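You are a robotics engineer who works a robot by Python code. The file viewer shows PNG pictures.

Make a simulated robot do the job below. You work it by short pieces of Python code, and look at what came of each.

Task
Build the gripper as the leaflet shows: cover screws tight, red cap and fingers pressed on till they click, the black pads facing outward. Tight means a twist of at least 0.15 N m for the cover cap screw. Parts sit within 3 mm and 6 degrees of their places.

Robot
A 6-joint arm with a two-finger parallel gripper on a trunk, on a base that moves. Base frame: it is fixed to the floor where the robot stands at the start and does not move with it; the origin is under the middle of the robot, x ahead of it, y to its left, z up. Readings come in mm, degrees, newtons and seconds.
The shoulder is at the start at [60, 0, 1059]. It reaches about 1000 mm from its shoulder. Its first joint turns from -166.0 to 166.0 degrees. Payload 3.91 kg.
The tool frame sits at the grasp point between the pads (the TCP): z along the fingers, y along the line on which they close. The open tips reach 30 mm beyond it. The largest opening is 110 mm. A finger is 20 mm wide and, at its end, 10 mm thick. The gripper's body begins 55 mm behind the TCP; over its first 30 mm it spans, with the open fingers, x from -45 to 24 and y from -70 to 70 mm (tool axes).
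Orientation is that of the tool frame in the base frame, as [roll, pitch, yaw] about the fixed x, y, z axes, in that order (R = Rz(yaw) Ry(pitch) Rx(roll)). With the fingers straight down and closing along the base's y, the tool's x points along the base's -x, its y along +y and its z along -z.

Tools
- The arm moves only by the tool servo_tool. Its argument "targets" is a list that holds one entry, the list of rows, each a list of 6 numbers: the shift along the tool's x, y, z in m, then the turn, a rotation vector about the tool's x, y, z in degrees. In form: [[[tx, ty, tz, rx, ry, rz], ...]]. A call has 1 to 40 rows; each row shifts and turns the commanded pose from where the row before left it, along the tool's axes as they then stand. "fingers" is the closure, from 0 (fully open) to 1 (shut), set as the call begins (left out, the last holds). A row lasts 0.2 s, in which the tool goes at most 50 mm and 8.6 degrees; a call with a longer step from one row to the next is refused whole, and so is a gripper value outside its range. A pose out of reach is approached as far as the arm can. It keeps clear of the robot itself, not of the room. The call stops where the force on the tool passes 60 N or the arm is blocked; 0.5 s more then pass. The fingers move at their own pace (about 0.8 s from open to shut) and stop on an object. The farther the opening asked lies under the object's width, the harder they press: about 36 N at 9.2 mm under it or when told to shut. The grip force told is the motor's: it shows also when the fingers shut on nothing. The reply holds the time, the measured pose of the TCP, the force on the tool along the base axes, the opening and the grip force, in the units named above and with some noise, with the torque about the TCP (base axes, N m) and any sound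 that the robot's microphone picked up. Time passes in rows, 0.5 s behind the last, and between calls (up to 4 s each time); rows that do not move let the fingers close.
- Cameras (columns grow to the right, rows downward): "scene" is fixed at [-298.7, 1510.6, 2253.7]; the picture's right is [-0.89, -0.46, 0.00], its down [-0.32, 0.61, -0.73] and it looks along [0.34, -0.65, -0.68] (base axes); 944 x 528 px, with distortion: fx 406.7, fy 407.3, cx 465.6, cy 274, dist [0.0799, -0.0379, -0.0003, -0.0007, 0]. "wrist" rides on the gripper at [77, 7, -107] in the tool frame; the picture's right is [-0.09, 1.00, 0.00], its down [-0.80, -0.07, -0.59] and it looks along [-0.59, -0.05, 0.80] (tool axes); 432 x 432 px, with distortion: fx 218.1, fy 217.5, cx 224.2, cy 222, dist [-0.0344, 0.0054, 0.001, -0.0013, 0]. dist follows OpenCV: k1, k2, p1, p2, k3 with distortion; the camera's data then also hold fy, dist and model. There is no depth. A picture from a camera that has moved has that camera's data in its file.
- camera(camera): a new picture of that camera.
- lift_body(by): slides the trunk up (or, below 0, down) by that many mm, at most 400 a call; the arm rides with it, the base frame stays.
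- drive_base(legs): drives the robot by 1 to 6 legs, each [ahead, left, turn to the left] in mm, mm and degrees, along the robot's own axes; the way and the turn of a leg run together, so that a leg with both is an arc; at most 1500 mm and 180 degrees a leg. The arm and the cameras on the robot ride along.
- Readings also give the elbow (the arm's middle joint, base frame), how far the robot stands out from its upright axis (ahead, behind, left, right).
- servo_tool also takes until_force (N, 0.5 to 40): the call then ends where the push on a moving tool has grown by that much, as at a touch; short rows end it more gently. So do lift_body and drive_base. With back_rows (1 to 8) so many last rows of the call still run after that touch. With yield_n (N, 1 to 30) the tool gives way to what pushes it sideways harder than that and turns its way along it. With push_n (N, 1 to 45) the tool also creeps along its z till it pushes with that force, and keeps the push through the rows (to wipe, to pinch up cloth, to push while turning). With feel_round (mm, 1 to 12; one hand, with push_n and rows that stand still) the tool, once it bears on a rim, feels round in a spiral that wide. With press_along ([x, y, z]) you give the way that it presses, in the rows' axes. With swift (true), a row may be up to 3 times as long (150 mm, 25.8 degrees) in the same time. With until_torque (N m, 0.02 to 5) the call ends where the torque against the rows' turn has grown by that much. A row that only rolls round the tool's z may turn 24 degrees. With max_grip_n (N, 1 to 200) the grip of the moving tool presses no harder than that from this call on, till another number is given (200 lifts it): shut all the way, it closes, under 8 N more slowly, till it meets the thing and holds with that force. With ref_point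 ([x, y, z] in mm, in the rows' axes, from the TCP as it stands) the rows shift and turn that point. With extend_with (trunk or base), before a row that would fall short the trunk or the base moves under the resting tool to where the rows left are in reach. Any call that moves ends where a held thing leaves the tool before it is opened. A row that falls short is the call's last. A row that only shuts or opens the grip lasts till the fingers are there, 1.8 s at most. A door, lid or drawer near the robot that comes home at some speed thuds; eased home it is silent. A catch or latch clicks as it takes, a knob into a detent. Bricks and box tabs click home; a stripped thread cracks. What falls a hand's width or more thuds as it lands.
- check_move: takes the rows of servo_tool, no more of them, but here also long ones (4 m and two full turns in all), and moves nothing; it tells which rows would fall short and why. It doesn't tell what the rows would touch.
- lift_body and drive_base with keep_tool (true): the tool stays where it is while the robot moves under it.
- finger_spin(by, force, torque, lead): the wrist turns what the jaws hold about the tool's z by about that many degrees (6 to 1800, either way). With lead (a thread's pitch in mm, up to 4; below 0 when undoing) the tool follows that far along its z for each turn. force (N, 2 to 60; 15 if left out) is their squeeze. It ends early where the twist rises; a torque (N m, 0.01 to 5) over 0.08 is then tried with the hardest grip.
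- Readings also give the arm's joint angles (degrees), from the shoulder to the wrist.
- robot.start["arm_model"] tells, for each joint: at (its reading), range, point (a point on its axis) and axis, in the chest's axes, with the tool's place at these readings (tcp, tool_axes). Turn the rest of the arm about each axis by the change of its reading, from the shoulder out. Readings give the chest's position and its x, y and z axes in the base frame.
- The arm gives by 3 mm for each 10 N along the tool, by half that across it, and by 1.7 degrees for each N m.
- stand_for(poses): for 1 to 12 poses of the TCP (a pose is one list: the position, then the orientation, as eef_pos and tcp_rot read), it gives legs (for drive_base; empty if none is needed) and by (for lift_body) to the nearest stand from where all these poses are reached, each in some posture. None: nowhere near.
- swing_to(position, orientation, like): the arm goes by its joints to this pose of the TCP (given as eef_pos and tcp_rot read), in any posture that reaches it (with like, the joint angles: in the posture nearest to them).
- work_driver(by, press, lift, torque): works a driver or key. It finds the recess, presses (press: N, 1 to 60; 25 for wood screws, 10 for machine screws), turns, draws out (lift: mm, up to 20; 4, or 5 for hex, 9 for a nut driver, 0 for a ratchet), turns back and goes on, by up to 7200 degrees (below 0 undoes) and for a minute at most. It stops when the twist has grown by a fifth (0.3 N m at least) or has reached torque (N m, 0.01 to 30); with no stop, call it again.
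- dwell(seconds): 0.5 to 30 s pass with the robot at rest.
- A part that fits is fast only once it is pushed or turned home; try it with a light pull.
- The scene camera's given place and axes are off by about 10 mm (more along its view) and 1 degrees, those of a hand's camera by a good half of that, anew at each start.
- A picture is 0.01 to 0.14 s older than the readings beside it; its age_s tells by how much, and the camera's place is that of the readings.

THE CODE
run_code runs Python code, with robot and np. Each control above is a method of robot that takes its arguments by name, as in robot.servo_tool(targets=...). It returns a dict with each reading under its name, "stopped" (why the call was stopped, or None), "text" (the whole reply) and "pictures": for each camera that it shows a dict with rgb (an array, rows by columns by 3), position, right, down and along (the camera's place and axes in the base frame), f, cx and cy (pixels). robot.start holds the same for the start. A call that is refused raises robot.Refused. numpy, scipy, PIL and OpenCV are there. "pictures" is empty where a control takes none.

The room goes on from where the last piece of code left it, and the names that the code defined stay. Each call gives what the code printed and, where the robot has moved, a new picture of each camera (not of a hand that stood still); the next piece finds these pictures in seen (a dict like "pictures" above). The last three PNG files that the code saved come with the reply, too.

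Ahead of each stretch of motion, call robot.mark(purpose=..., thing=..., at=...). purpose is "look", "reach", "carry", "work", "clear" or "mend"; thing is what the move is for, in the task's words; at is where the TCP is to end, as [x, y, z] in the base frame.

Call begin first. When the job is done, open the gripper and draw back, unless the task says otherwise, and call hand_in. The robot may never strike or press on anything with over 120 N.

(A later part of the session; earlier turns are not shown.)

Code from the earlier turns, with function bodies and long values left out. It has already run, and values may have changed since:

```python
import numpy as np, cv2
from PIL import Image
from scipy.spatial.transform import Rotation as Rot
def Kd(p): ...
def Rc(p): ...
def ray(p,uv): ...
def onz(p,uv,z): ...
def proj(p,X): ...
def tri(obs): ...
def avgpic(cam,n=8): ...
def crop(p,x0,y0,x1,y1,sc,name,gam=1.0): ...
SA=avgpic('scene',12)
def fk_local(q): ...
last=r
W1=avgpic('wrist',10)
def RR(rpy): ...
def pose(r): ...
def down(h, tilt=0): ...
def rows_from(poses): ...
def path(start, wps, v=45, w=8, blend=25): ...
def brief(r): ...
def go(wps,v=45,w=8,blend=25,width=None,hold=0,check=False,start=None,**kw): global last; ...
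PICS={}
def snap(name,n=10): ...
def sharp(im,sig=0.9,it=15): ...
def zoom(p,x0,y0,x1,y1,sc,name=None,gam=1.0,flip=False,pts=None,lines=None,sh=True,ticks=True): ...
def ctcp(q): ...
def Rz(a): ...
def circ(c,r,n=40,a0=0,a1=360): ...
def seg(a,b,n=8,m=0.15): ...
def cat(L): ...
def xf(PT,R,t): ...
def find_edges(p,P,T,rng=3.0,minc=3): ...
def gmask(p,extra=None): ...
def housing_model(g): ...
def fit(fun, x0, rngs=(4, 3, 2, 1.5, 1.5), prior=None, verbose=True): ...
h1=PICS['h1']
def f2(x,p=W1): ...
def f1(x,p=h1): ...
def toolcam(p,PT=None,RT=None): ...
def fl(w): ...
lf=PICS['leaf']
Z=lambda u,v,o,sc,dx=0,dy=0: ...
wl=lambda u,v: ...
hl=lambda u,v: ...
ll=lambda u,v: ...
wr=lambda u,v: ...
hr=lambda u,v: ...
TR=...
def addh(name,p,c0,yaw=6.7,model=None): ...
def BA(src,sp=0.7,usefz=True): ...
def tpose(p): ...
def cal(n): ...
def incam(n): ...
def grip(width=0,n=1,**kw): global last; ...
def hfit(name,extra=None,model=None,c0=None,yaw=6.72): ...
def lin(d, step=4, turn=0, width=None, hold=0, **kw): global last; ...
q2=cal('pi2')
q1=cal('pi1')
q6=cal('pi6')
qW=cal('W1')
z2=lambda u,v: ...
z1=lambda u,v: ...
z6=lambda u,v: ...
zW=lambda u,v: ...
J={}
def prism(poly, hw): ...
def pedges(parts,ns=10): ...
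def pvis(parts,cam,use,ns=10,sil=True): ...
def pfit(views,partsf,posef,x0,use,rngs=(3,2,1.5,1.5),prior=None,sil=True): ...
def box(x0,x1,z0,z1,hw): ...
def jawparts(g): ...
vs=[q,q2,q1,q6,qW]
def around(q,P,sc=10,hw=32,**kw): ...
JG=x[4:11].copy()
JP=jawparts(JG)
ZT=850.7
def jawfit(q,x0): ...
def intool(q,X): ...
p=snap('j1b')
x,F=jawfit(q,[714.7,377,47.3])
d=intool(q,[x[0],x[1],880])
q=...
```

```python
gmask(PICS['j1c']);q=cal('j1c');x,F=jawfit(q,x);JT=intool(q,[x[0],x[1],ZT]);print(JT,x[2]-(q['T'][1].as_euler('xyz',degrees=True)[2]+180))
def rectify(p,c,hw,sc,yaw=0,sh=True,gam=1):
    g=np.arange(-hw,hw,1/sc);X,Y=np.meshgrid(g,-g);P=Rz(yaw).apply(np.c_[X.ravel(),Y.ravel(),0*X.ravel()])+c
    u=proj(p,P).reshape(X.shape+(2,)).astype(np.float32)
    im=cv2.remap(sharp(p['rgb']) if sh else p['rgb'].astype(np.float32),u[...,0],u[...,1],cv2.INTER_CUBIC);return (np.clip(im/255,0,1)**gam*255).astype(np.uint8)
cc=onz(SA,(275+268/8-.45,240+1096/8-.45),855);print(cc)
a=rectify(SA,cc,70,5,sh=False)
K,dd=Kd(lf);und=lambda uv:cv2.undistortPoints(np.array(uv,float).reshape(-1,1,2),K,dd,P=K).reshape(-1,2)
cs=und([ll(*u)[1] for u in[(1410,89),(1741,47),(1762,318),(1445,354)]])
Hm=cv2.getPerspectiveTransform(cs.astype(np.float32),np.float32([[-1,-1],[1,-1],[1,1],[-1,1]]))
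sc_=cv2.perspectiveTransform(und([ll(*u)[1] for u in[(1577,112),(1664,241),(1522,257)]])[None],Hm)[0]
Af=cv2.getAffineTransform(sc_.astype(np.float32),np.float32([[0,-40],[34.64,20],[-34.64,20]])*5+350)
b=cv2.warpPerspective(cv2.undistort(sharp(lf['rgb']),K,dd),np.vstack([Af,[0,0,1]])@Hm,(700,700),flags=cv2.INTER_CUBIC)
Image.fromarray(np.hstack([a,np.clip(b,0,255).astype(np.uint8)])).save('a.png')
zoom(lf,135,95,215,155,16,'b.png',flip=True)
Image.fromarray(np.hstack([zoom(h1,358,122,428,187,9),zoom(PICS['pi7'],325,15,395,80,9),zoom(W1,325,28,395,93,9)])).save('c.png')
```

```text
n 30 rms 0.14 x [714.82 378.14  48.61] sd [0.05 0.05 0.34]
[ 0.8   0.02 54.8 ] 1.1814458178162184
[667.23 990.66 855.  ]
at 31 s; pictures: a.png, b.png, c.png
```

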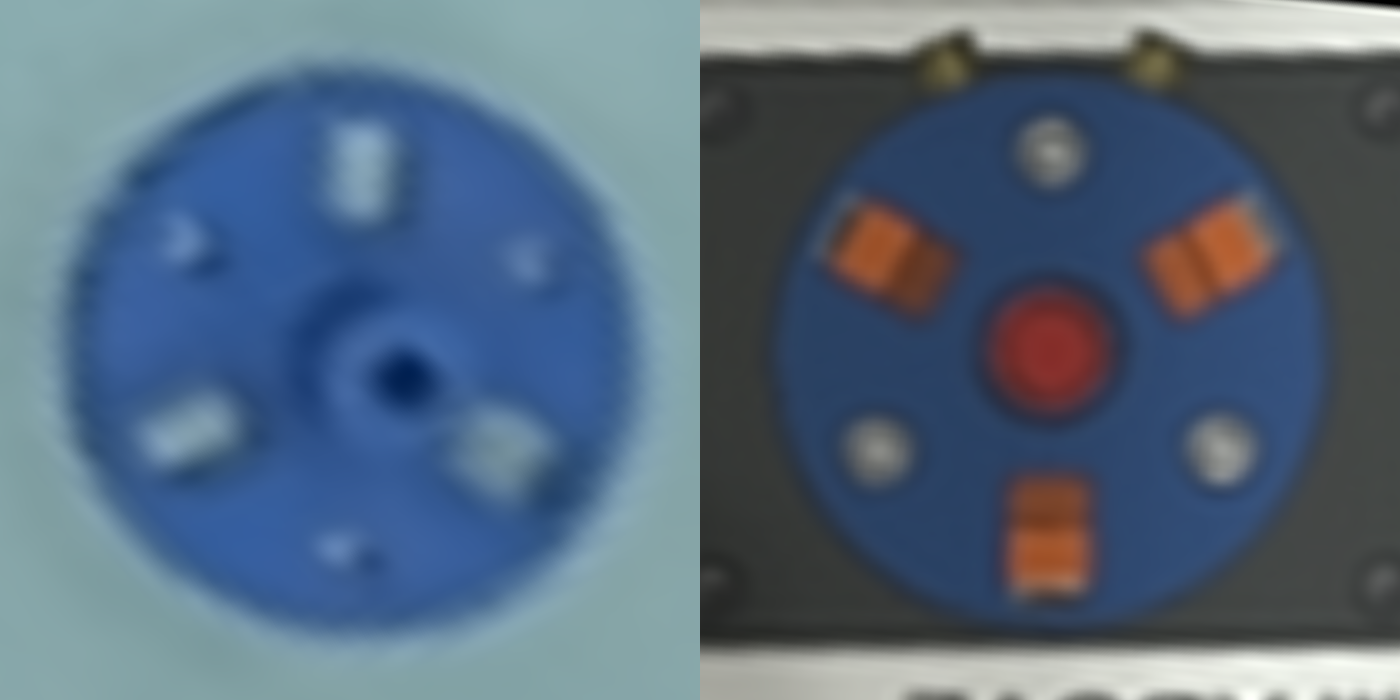

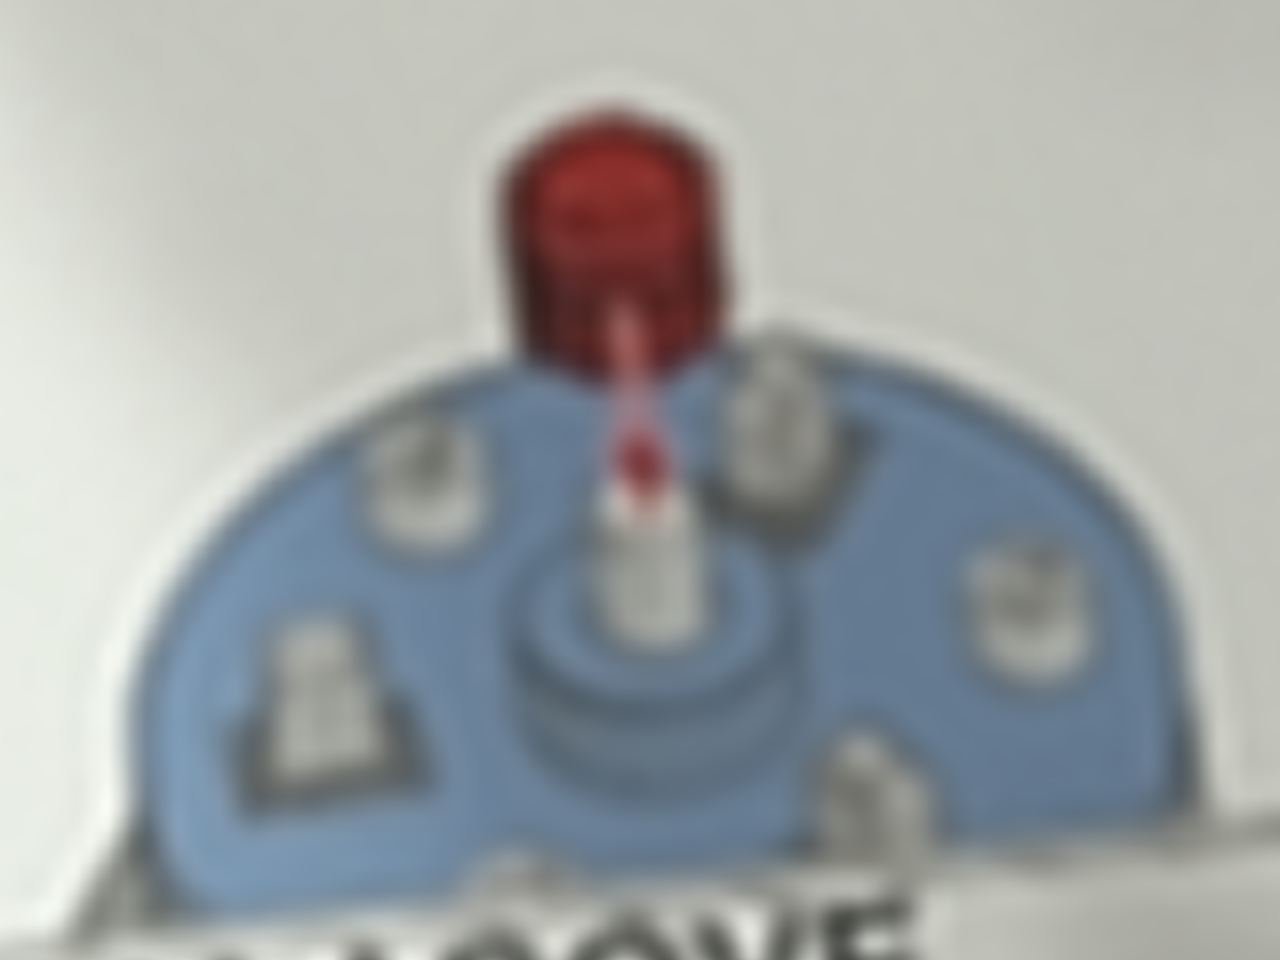

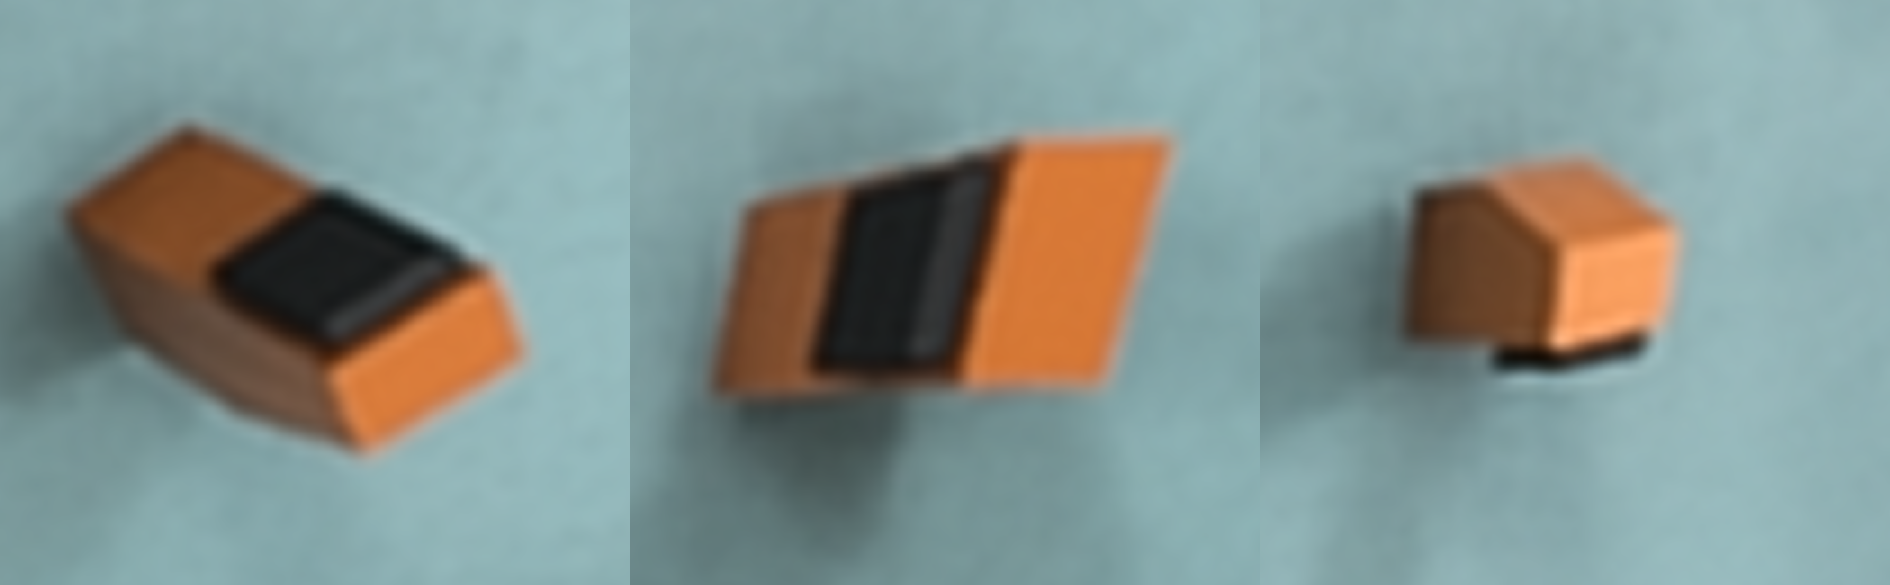

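```python
CMD=pose(last);LOG=[]
def send(rows,**kw):
    global last,CMD
    last=robot.servo_tool(targets=[rows],**kw);t,R=CMD
    for r_ in rows: t=t+R.apply(np.array(r_[:3])*1000);R=R*Rot.from_rotvec(r_[3:],degrees=True)
    m,Rm=pose(last)
    if last['stopped'] or 'push_n' in kw:
        u=R.apply([0,0,1]) if 'push_n' in kw else t-CMD[0]
        if np.linalg.norm(u)>1e-6: u=u/np.linalg.norm(u);t=t+u*((m-t)@u)
    CMD=(t,R);LOG.append((CMD,last));brief(last);print('    read-cmd',m-t,(Rm*R.inv()).as_rotvec(degrees=True));return last
def wkw(width,kw):
    if width is not None: kw['fingers']=float(np.clip(1-width/110,0,1))
    return kw
def go(wps,v=45,w=8,blend=25,width=None,hold=0,check=False,**kw):
    rows=rows_from(path(CMD,wps,v,w,blend))+[[0.]*6]*hold
    if check: print(len(rows),robot.check_move(targets=[rows])['text']);return
    return send(rows,**wkw(width,kw))
def grip(width=0,n=1,**kw): return send([[0.]*6]*n,**wkw(width,kw))
def lin(d,step=4,turn=0,width=None,hold=0,**kw):
    t,R=CMD;d=np.array(d,float);n=max(int(np.ceil(max(np.linalg.norm(d)/step,abs(turn)/8))),1)
    return send(rows_from([(t+d*i/n,Rz(turn*i/n)*R) for i in range(n+1)])+[[0.]*6]*hold,**wkw(width,kw))
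def brief(r):
    print('t',r['t'],'pos',r['eef_pos'],'rot',r['tcp_rot'],'F',r['ft_force'],'T',r['wrist_torque'],'w',r['width'],'g',r['finger_force'],'q',r['joint angles'],'stop',r['stopped'])
    std={'stopped','text','t','eef_pos','tcp_rot','ft_force','wrist_torque','width','finger_force','joint angles','elbow','trunk travel left (down, up)','robot x, y, heading','stands out','chest position','chest axes','pictures'}
    for k in r:
        if k not in std and not k.startswith(('joints allow','stopped in')): print('   ',k,':',r[k])
def pol(r,a,z=0): return np.array([r*np.cos(np.radians(a)),r*np.sin(np.radians(a)),z])
def head(R): v=R.apply([-1,0,0]);return np.degrees(np.arctan2(v[1],v[0]))
def wrap(a): return (a+180)%360-180
Hc=np.array([766.9,668.2,920.4]);HY=6.72
Rg=down(HY+60);tg=Hc+pol(35.3,HY+240)-Rg.apply(JT)
robot.mark(purpose="carry",thing="first jaw",at=list(map(float,tg-[0,0,14])))
go([([718,390,950],down(48)),(tg+[-12,-90,14],down(62)),(tg+[0,0,5],Rg)],blend=22,hold=2)
q,xH=hfit('j1d',[(205,163),(236,163),(236,278),(205,278)])
def jerr(q,xH,ang):
    b=q['T'][0]+q['T'][1].apply(JT);e=b-xH[:3]-pol(35.3,xH[3]+ang);ey=(head(q['T'][1])-xH[3]-ang+90)%180-90
    print('err',e,'radial/tangential',Rz(-HY-ang).apply(e)[:2],'yaw',ey);return e,ey
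e,ey=jerr(q,xH,240)
zoom(q,130,120,310,280,6,'a.png',0.8);
```

```text
t 34.0 pos [755.4, 635.2, 980.4] rot [179.9, -0.2, -113.7] F [0.1, -0.5, -1.0] T [0.02, -0.01, -0.01] w 7.3 g 36.3 q [4.5, 30.3, 0.0, 99.5, 0.0, 50.3, -64.2] stop None
    mean force : [-0.11, 0.18, -0.91]
    read-cmd [ 2.12 -1.3   0.2 ] [-0.14  0.17 -0.42]
n 104 rms 0.18 x [767.75 666.61 920.19   6.53] sd [0.03 0.04 0.07 0.07]
err [1.19 0.1  5.41] radial/tangential [-0.57  1.06] yaw -0.20177756700363148
at 34 s; pictures: scene, wrist, a.png
```

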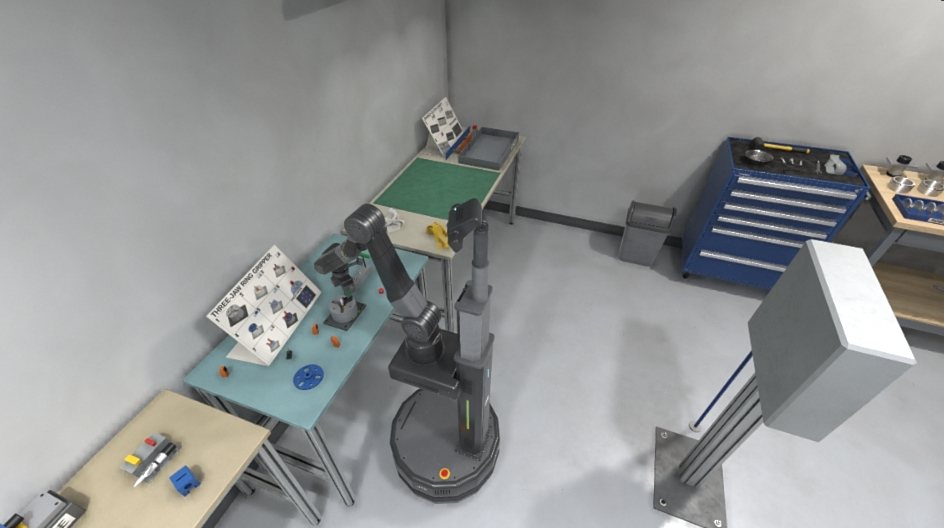

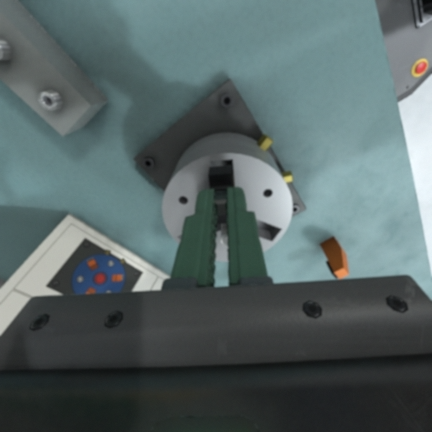

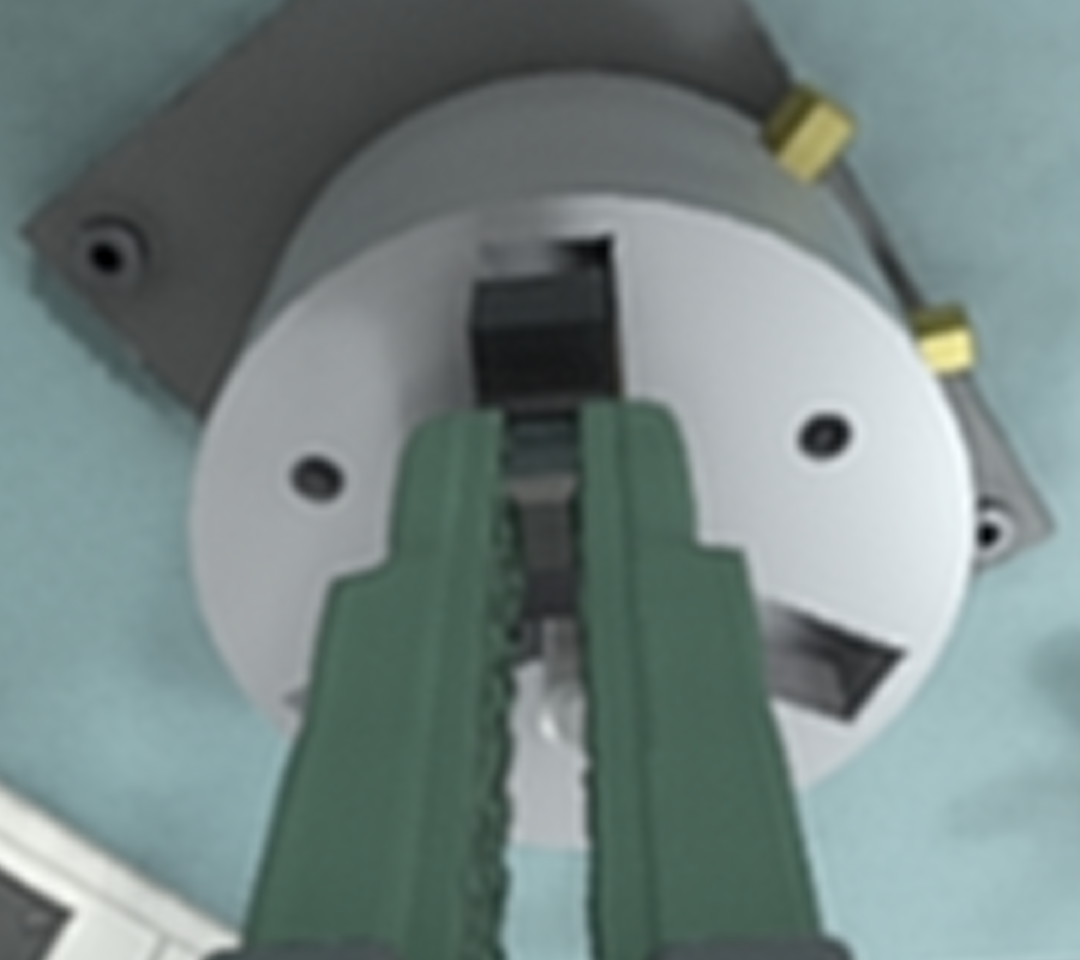

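```python
JM=[(205,163),(236,163),(236,278),(205,278)]
lin([-e[0],-e[1],-4],2,hold=1)
q,xH=hfit('j1e',JM);e,ey=jerr(q,xH,240)
```

```text
t 35.0 pos [753.2, 634.4, 977.2] rot [179.9, -0.2, -113.7] F [0.3, 0.1, -1.3] T [0.03, 0.01, -0.03] w 7.3 g 35.8 q [4.7, 30.7, 0.0, 99.9, 0.0, 49.5, -64.3] stop None
    read-cmd [ 1.11 -2.    1.  ] [-0.14  0.17 -0.42]
n 102 rms 0.16 x [766.95 667.19 921.44   6.52] sd [0.03 0.04 0.06 0.06]
err [-0.21 -1.27  0.97] radial/tangential [1.26 0.31] yaw -0.1803885932104663
at 35 s; pictures: scene, wrist
```

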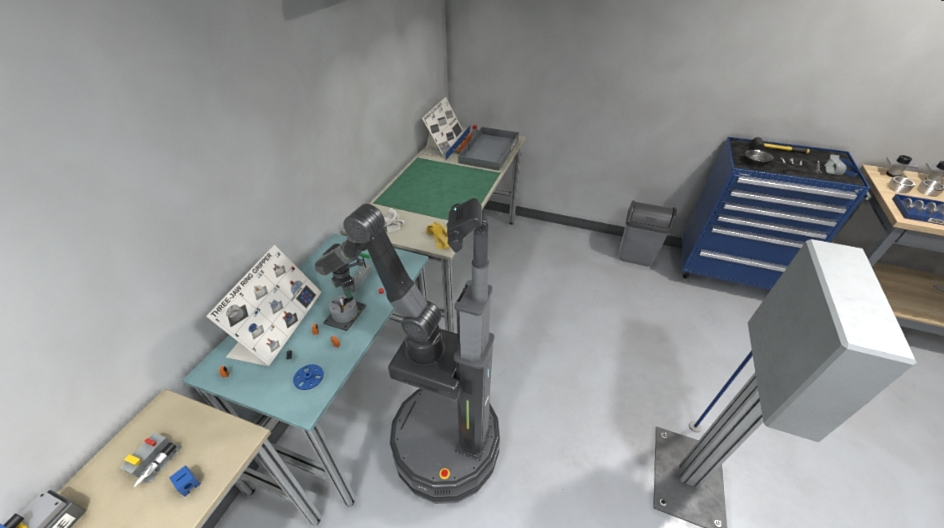

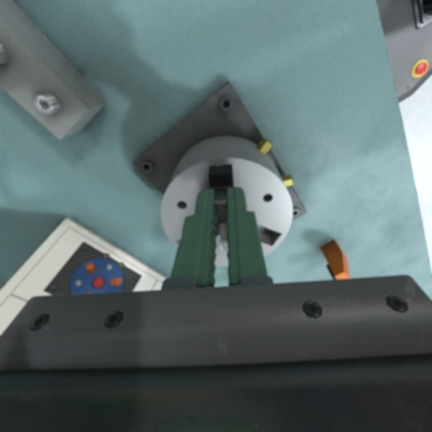

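```python
def lins(ds,step=3,width=None,hold=0,**kw):
    t,R=CMD;P=[(t,R)]
    for d in ds:
        d=np.array(d,float);n=max(int(np.ceil(np.linalg.norm(d)/step)),1);t0=P[-1][0]
        P+=[(t0+d*i/n,R) for i in range(1,n+1)]
    return send(rows_from(P)+[[0.]*6]*hold,**wkw(width,kw))
lins([[0.2,0.8,-0.4],[0,0,-17]],2,until_force=5)
q,xH=hfit('j1f',JM);e,ey=jerr(q,xH,240)
zoom(q,130,120,310,280,6,'a.png',0.8);
```

```text
t 37.8 pos [753.9, 636.8, 959.2] rot [179.9, -0.2, -113.7] F [-0.1, 1.0, -0.6] T [-0.04, 0.0, 0.0] w 7.3 g 36.1 q [4.5, 32.6, 0.0, 100.7, 0.0, 46.8, -64.1] stop stopped in row 10: the force on the tool changed by as much as was asked; the commanded pose now lies on the row's line, as far along as the tool got
    read-cmd [ 1.62 -0.38  0.  ] [-0.14  0.17 -0.42]
n 95 rms 0.17 x [767.64 668.1  920.53   6.45] sd [0.02 0.04 0.06 0.07]
err [ -0.18   0.23 -16.13] radial/tangential [-0.14 -0.26] yaw -0.11440774453882341
at 38 s; pictures: scene, wrist, a.png
```

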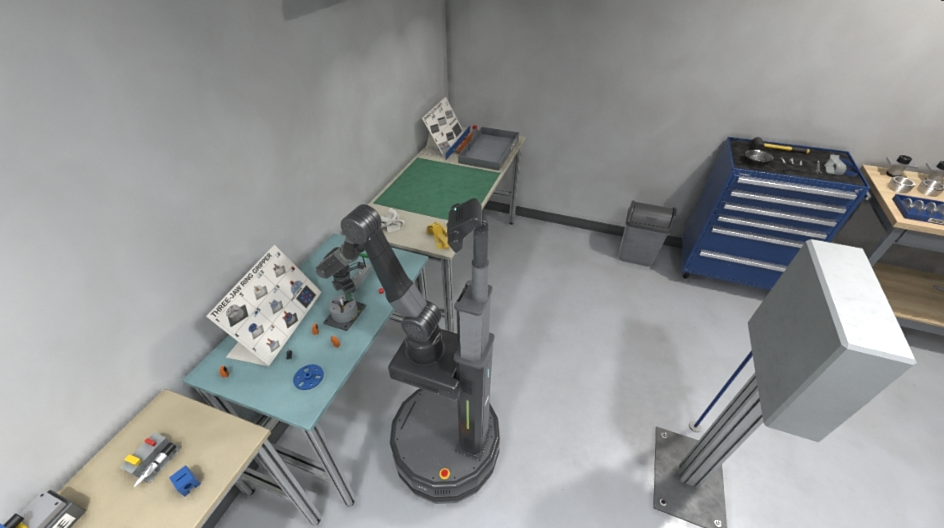

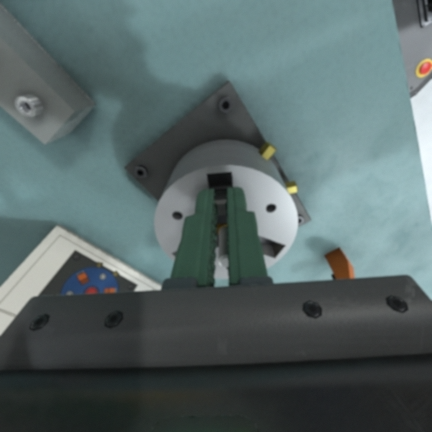

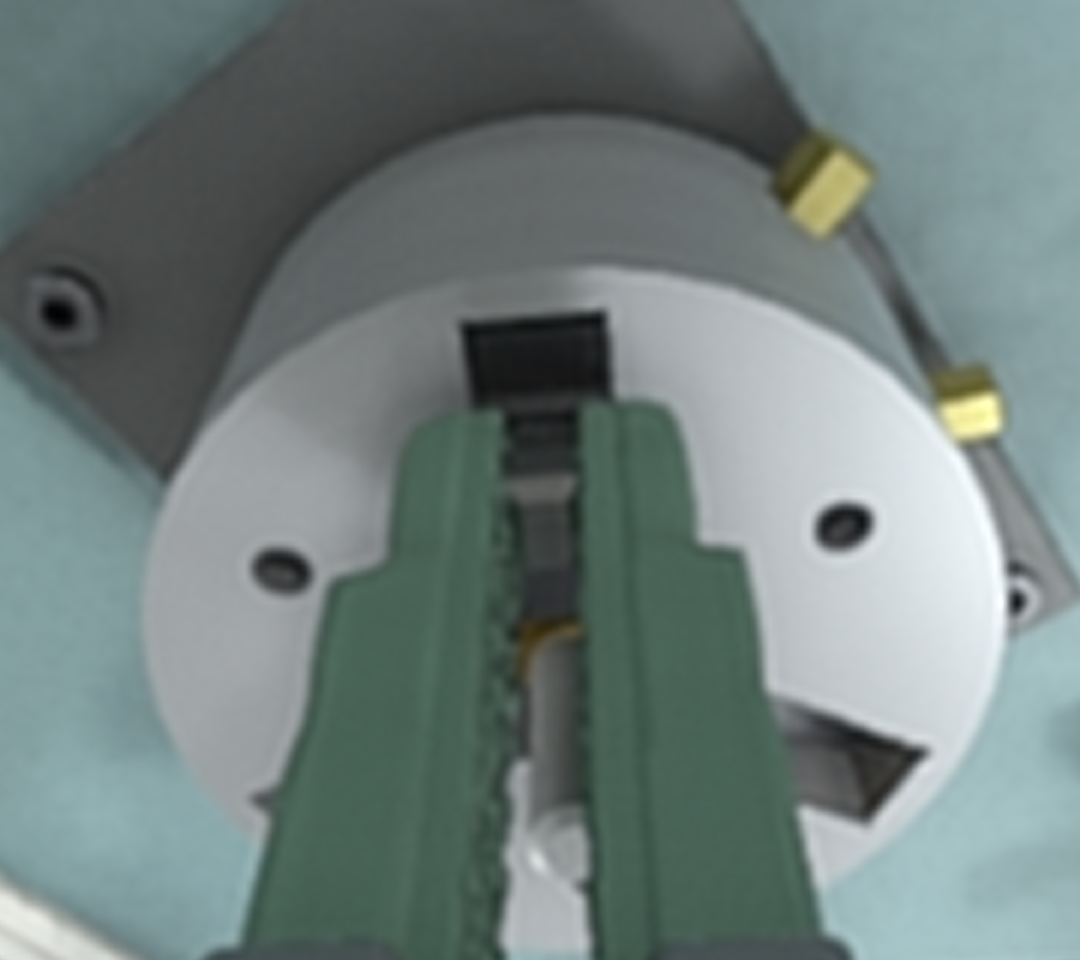

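```python
ql=cal('leaf')
pp=tri([(ql,Z(845,1010,(0,70),12,600,600)),(qW,Z(280,960,(133,220),12,0,600))]);print(pp)
a=onz(ql,Z(695,932,(0,70),12,600,600),865);b=onz(ql,Z(893,685,(0,70),12,600,600),851);y2=np.degrees(np.arctan2(*(a-b)[1::-1]));print(a,b,y2)
c=onz(ql,Z(845,1010,(0,70),12,600,600),886)
j2,F=jawfit(ql,[c[0],c[1],y2])
c=onz(qW,Z(942,1212,(368,125),12,600,840),886);j3,F3=jawfit(qW,[c[0],c[1],125]);j3,F3=jawfit(qW,j3)
Image.fromarray(np.hstack([around(f[0],f[1],9,32,gam=.6) for f in (F[0],F3[0])])).save('a.png')
LP=[tri([(cal(n),uv) for n,uv in t])[0] for t in TR[:6]];print(LP)
c0=np.mean(LP,0);nn=np.linalg.svd(np.array(LP)-c0)[2][2];print(nn)
def onpl(q,uv): r=ray(q,uv);return q['position']+r*((c0-q['position'])@nn)/(r@nn)
print(onpl(ql,(133,278.5)),onpl(qW,(416.5,169)))
t0=CMD[0];wp=[(t0+[0,0,45],CMD[1]),([850,560,1025],down(20)),([1000,490,1000],down(j2[2]+10)),([j2[0],j2[1],940],down(j2[2]))]
go(wp,check=True)
```

```text
(array([1070.49,  483.74,  877.11]), [array([-0. , -0.1]), array([0. , 0.1])])
[1072.69  463.81  865.  ] [1048.93  495.4   851.  ] -53.05482547914447
n 63 rms 0.23 x [1063.87  488.79  -52.98] sd [0.1  0.1  0.19]
n 76 rms 0.18 x [823.75 944.09 129.33] sd [0.08 0.09 0.43]
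n 76 rms 0.18 x [823.78 944.11 129.44] sd [0.08 0.09 0.44]
[array([959.55, 610.36, 853.96]), array([957.62, 643.73, 867.23]), array([935.36, 728.56, 869.22]), array([962.58, 689.82, 895.87]), array([989.72, 651.55, 922.78]), array([968.77, 736.2 , 922.  ])]
[ 0.83  0.22 -0.52]
[1112.94  644.18 1114.21] [ 854.45 1014.6   862.36]
19 every row is in reach
at 38 s; pictures: scene, wrist, a.png
```

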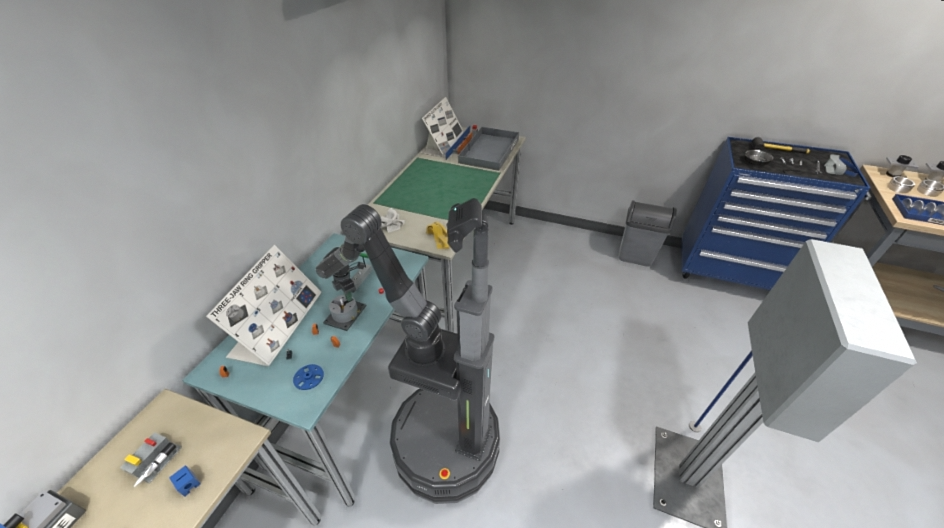

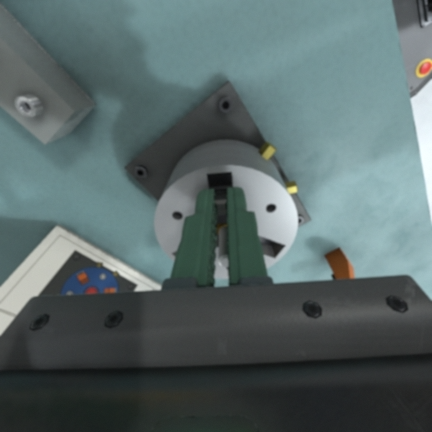

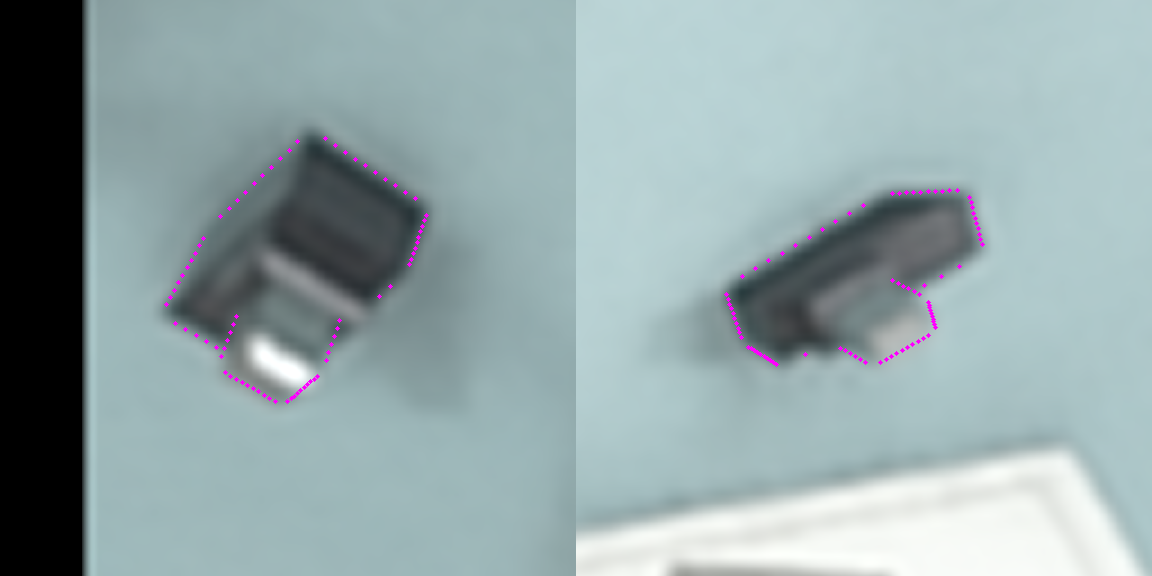

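```python
robot.mark(purpose="clear",thing="first jaw",at=list(map(float,wp[0][0])))
grip(28)
robot.mark(purpose="reach",thing="second jaw",at=[float(j2[0]),float(j2[1]),905])
go(wp,blend=22)
p=snap('j2a');gmask(p);q=cal('j2a');x,F=jawfit(q,j2);x,F=jawfit(q,x)
zoom(q,160,120,290,250,6,'a.png',0.6,pts=F[0][1]);
```

```text
t 38.5 pos [753.5, 635.8, 957.4] rot [179.8, -0.2, -113.7] F [-0.3, -0.4, 0.3] T [0.03, 0.01, 0.01] w 28.0 g 0.1 q [4.6, 32.7, 0.0, 100.7, 0.0, 46.8, -64.2] stop None
    mean force : [-0.28, 0.28, 0.13]
    read-cmd [ 1.22 -1.38 -1.8 ] [-0.1   0.26 -0.42]
t 43.2 pos [1065.9, 488.3, 938.0] rot [180.0, 0.0, 127.0] F [-0.7, -0.4, -0.4] T [-0.03, 0.02, 0.0] w 28.0 g 0.2 q [16.9, 73.8, 0.0, 21.2, 0.1, 84.9, 42.8] stop None
    read-cmd [ 2.03 -0.49 -2.  ] [-0.   -0.   -0.02]
n 79 rms 0.12 x [1061.64  488.46  -53.13] sd [0.02 0.03 0.09]
n 79 rms 0.12 x [1061.63  488.47  -53.15] sd [0.02 0.03 0.09]
at 43 s; pictures: scene, wrist, a.png
```

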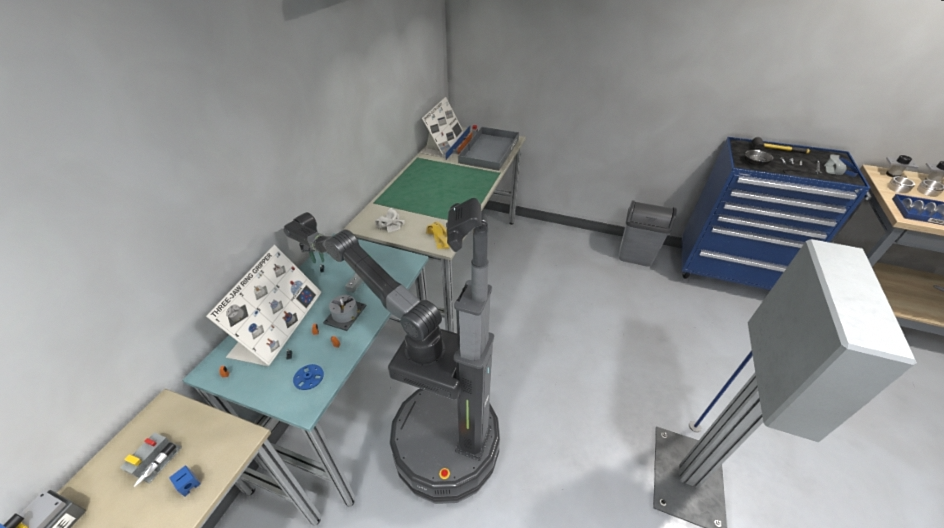

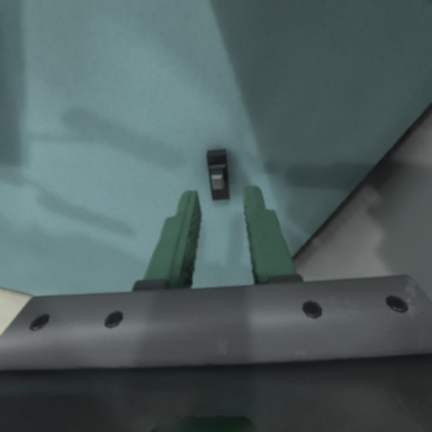

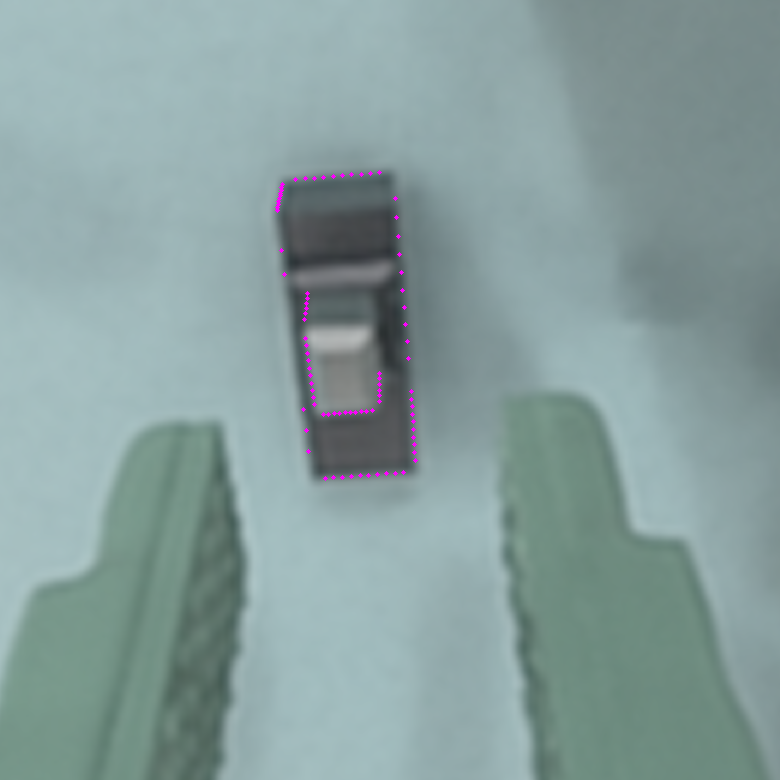

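```python
def gom(tg,R,**kw): return go([(CMD[0]+np.array(tg)-pose(last)[0],R)],**kw)
gom([x[0],x[1],905],down(x[2]),v=20,blend=8)
p=snap('j2b');gmask(p);q=cal('j2b');x,F=jawfit(q,x);d=intool(q,[x[0],x[1],880]);print(d)
if abs(d[1])<2 and abs(d[0])<3:
    grip();gmask(snap('j2c'));q=cal('j2c');x,F=jawfit(q,x);JT=intool(q,[x[0],x[1],ZT]);print(JT,x[2]-head(q['T'][1]))
zoom(q,160,130,290,260,6,'a.png',0.6,pts=F[0][1]);
```

```text
t 44.1 pos [1060.3, 487.8, 905.6] rot [-180.0, -0.1, 126.5] F [0.5, 0.2, -0.5] T [-0.01, 0.01, -0.01] w 28.0 g 0.0 q [17.0, 74.6, 0.0, 24.7, 0.1, 80.7, 43.3] stop None
    read-cmd [ 0.7  -1.16 -1.4 ] [ 0.08  0.06 -0.35]
n 83 rms 0.26 x [1061.12  487.73  -53.16] sd [0.04 0.05 0.2 ]
[-0.64  0.62 25.6 ]
t 45.1 pos [1060.1, 487.9, 907.3] rot [-180.0, -0.2, 126.5] F [0.1, -0.6, 0.2] T [-0.01, 0.0, 0.01] w 7.2 g 35.6 q [17.0, 74.8, 0.0, 24.2, 0.2, 81.0, 43.3] stop None
    mean force : [-0.08, -0.12, 0.27]
    read-cmd [ 0.5  -1.06  0.3 ] [ 0.16  0.12 -0.35]
n 28 rms 0.18 x [1060.5   487.24  -51.62] sd [0.08 0.07 0.52]
[-1.   -0.06 56.6 ] 1.8497469026432185
at 45 s; pictures: scene, wrist, a.png
```

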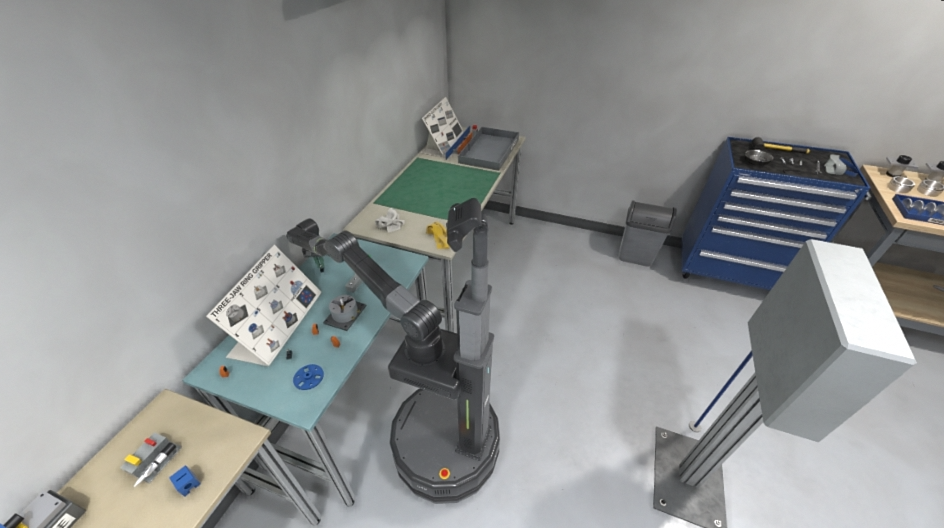

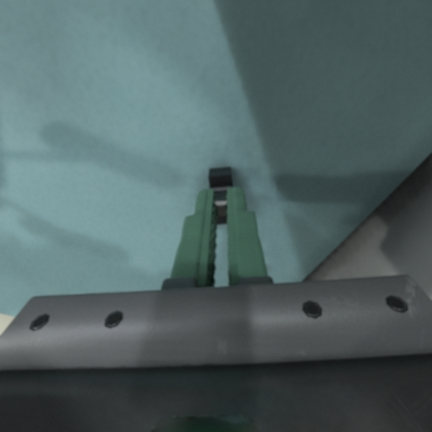

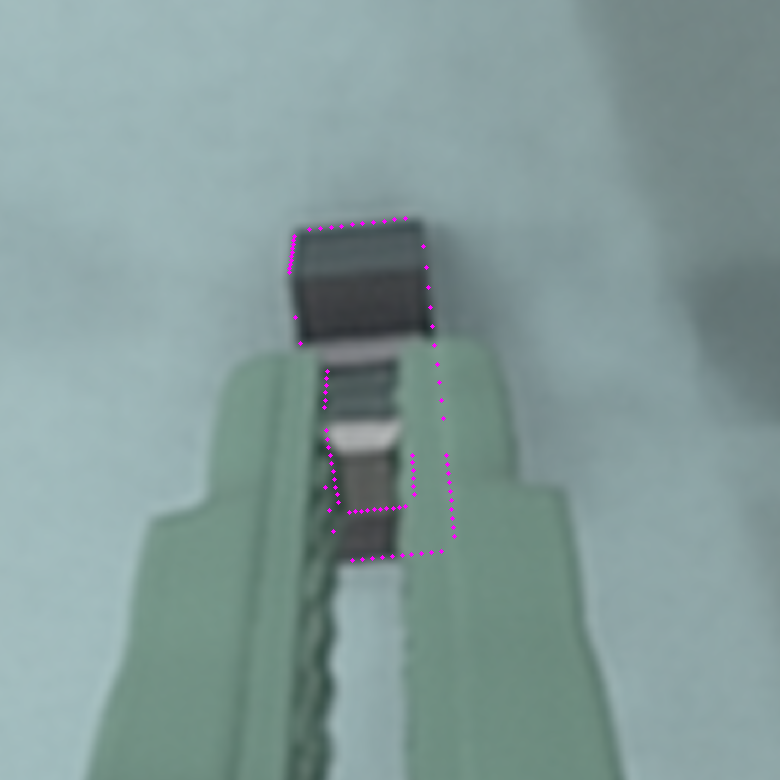

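```python
JT=np.array([-.7,-.3,56.0])
Rg=down(HY-60);tg=Hc+pol(35.3,HY+120)-Rg.apply(JT)-[1,-1,0]
robot.mark(purpose="carry",thing="second jaw",at=list(map(float,tg-[0,0,15])))
go([([1040,493,950],Rg),([880,610,1000],Rg),([790,725,995],Rg),(tg+[0,0,4],Rg)],blend=22,hold=1)
q,xH=hfit('j2d',JM);e,ey=jerr(q,xH,120)
zoom(q,130,120,310,280,5,'a.png',0.8);
```

```text
t 48.5 pos [746.6, 699.1, 981.8] rot [-180.0, -0.1, 126.5] F [0.5, -0.4, -1.7] T [0.0, -0.01, -0.01] w 7.2 g 35.5 q [-4.0, 29.1, 0.0, 101.2, 0.2, 49.7, 64.1] stop None
    read-cmd [1.98 0.86 1.4 ] [ 0.08  0.06 -0.22]
n 99 rms 0.12 x [767.03 669.21 920.7    6.65] sd [0.03 0.04 0.07 0.05]
err [0.73 0.96 5.09] radial/tangential [ 0.33 -1.16] yaw -0.10738760201962805
at 49 s; pictures: scene, wrist, a.png
```

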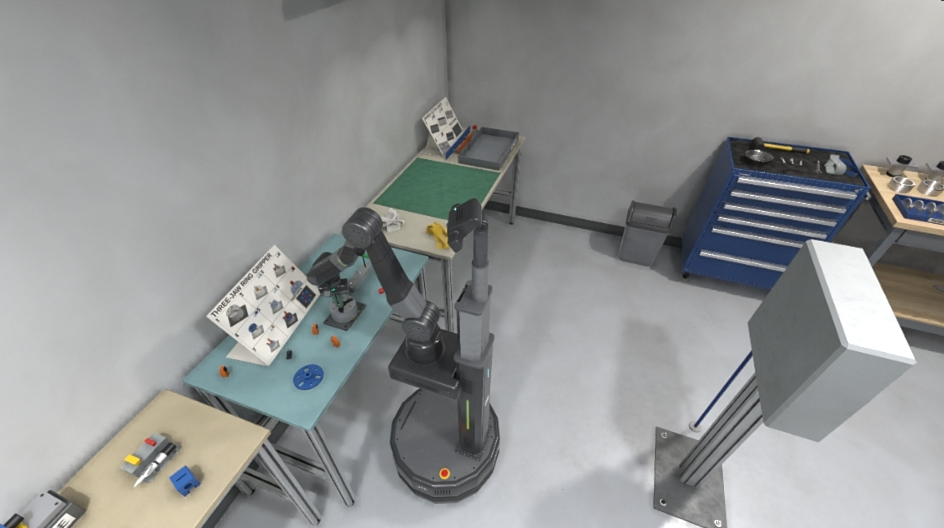

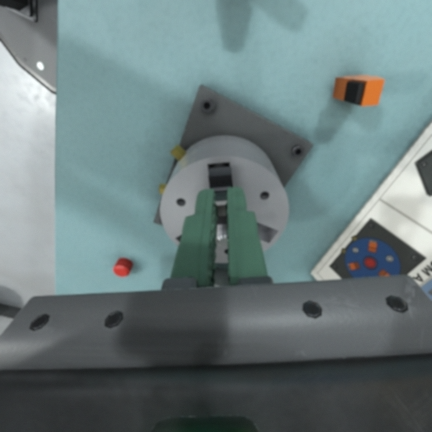

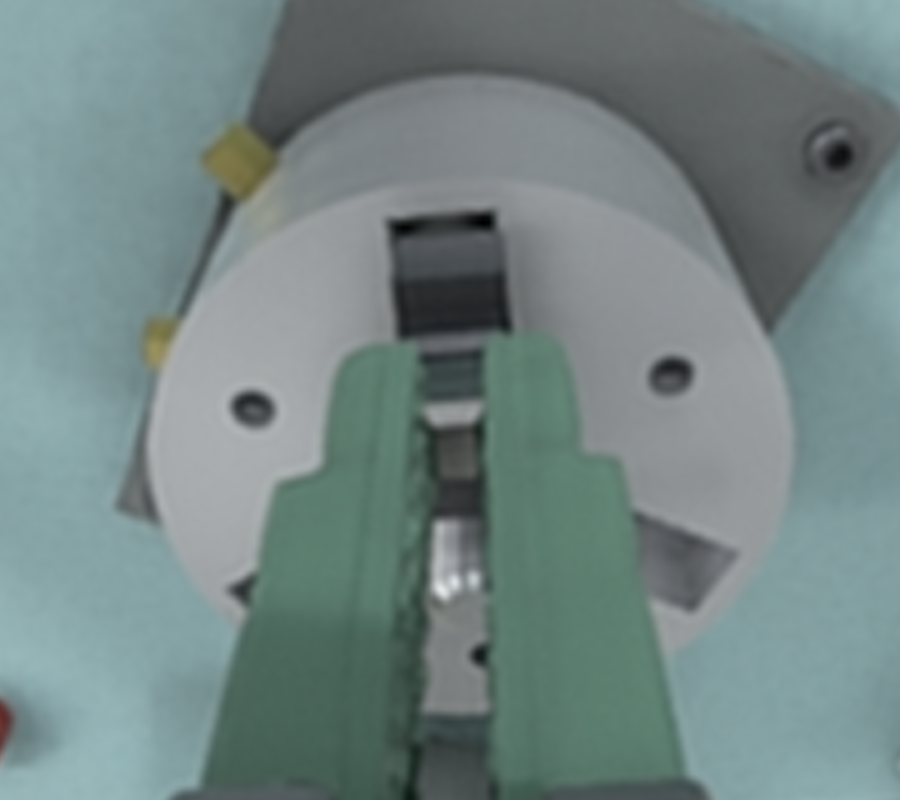

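```python
lins([[-e[0],-e[1],-2.5],[0,0,-21]],2.5,until_force=5)
q,xH=hfit('j2e',JM);e,ey=jerr(q,xH,120)
zoom(q,130,120,310,280,5,'a.png',0.8);
```

```text
t 51.5 pos [744.7, 696.2, 961.1] rot [-180.0, -0.1, 126.5] F [0.5, -0.2, -1.0] T [0.04, -0.01, 0.01] w 7.2 g 35.9 q [-3.9, 31.4, 0.0, 102.5, 0.3, 46.1, 63.9] stop stopped in row 11: the force on the tool changed by as much as was asked; the commanded pose now lies on the row's line, as far along as the tool got
    read-cmd [ 0.68 -1.25  0.03] [ 0.08  0.06 -0.22]
n 91 rms 0.13 x [766.41 667.7  921.29   6.58] sd [0.03 0.03 0.06 0.05]
err [ -0.59  -0.47 -16.19] radial/tangential [-0.02  0.75] yaw -0.054284035834371025
at 51 s; pictures: scene, wrist, a.png
```

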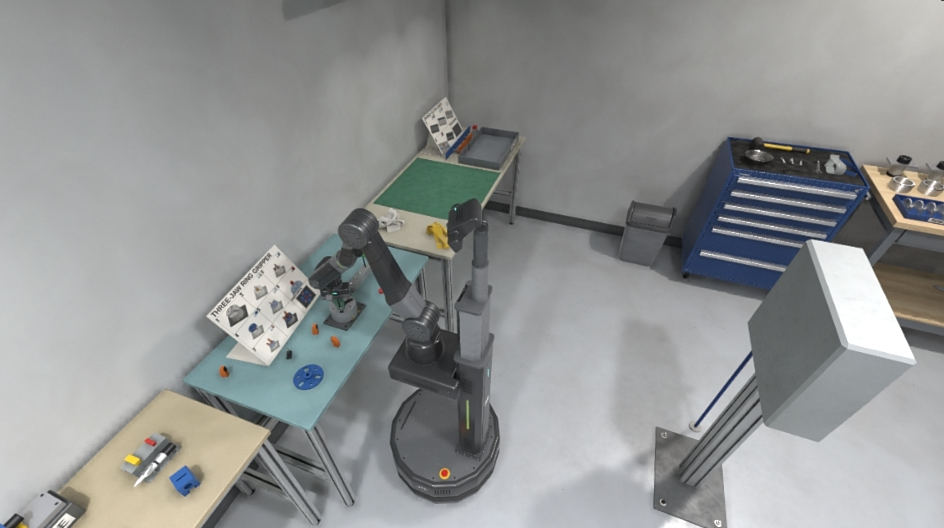

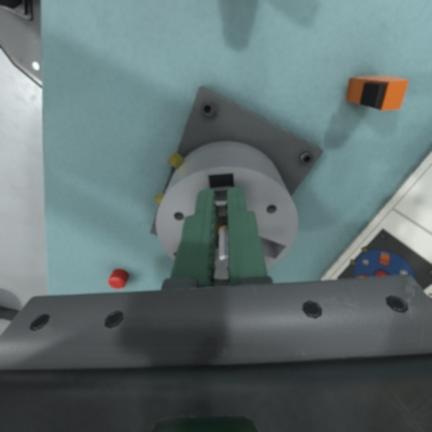

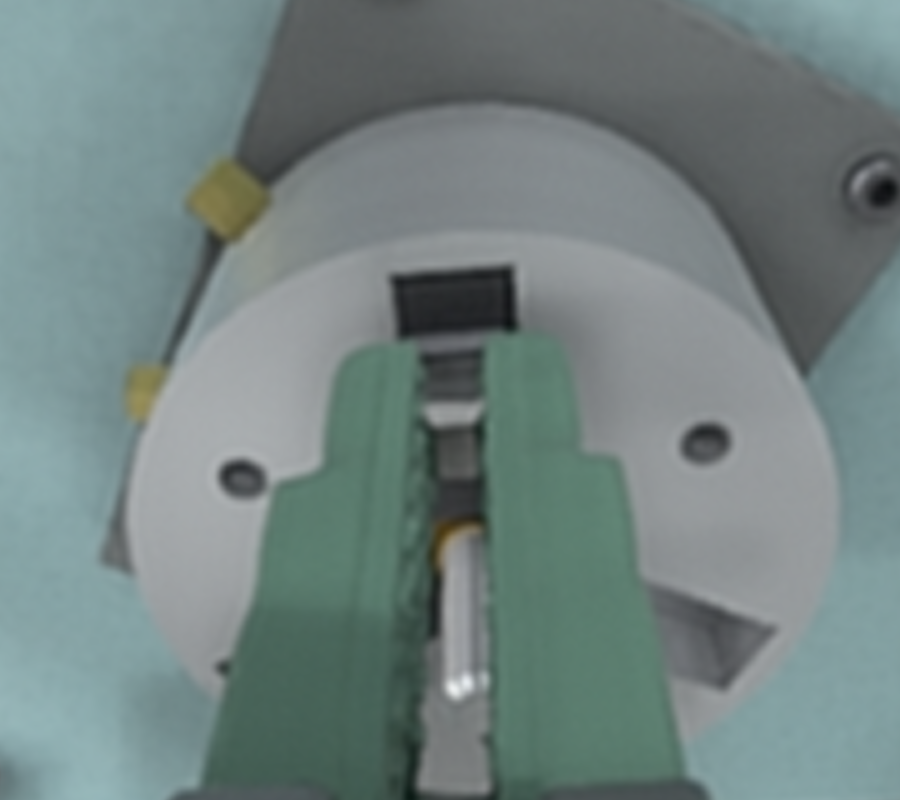

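```python
t0=CMD[0];wp=[(t0+[0,0,45],CMD[1]),([790,880,990],down(j3[2]-180)),([j3[0]-1,j3[1]+1,940],down(j3[2]-180))]
robot.mark(purpose="clear",thing="second jaw",at=list(map(float,wp[0][0])))
grip(28)
robot.mark(purpose="reach",thing="third jaw",at=[float(j3[0]),float(j3[1]),905])
go(wp,blend=22)
p=snap('j3a');gmask(p);q=cal('j3a');x,F=jawfit(q,j3);x,F=jawfit(q,x)
zoom(q,160,120,290,250,6,'a.png',0.6,pts=F[0][1]);
```

```text
t 52.2 pos [745.9, 696.5, 959.4] rot [-180.0, -0.1, 126.5] F [0.0, 0.2, -0.3] T [0.0, -0.01, 0.01] w 28.2 g 0.1 q [-3.8, 31.5, 0.0, 102.5, 0.3, 46.1, 63.9] stop None
    mean force : [0.47, 0.27, 0.27]
    read-cmd [ 1.88 -0.95 -1.67] [ 0.08  0.06 -0.22]
t 55.2 pos [825.3, 945.4, 939.6] rot [-179.9, -0.2, 129.4] F [-0.2, -0.7, 0.4] T [0.01, 0.01, 0.01] w 28.2 g 0.0 q [-27.8, 47.1, 0.0, 76.8, 0.1, 56.1, 85.2] stop None
    read-cmd [ 2.52  0.29 -0.4 ] [ 0.09  0.2  -0.04]
n 65 rms 0.16 x [823.04 942.04 129.65] sd [0.03 0.03 0.09]
n 64 rms 0.15 x [823.04 942.05 129.63] sd [0.03 0.03 0.09]
at 55 s; pictures: scene, wrist, a.png
```

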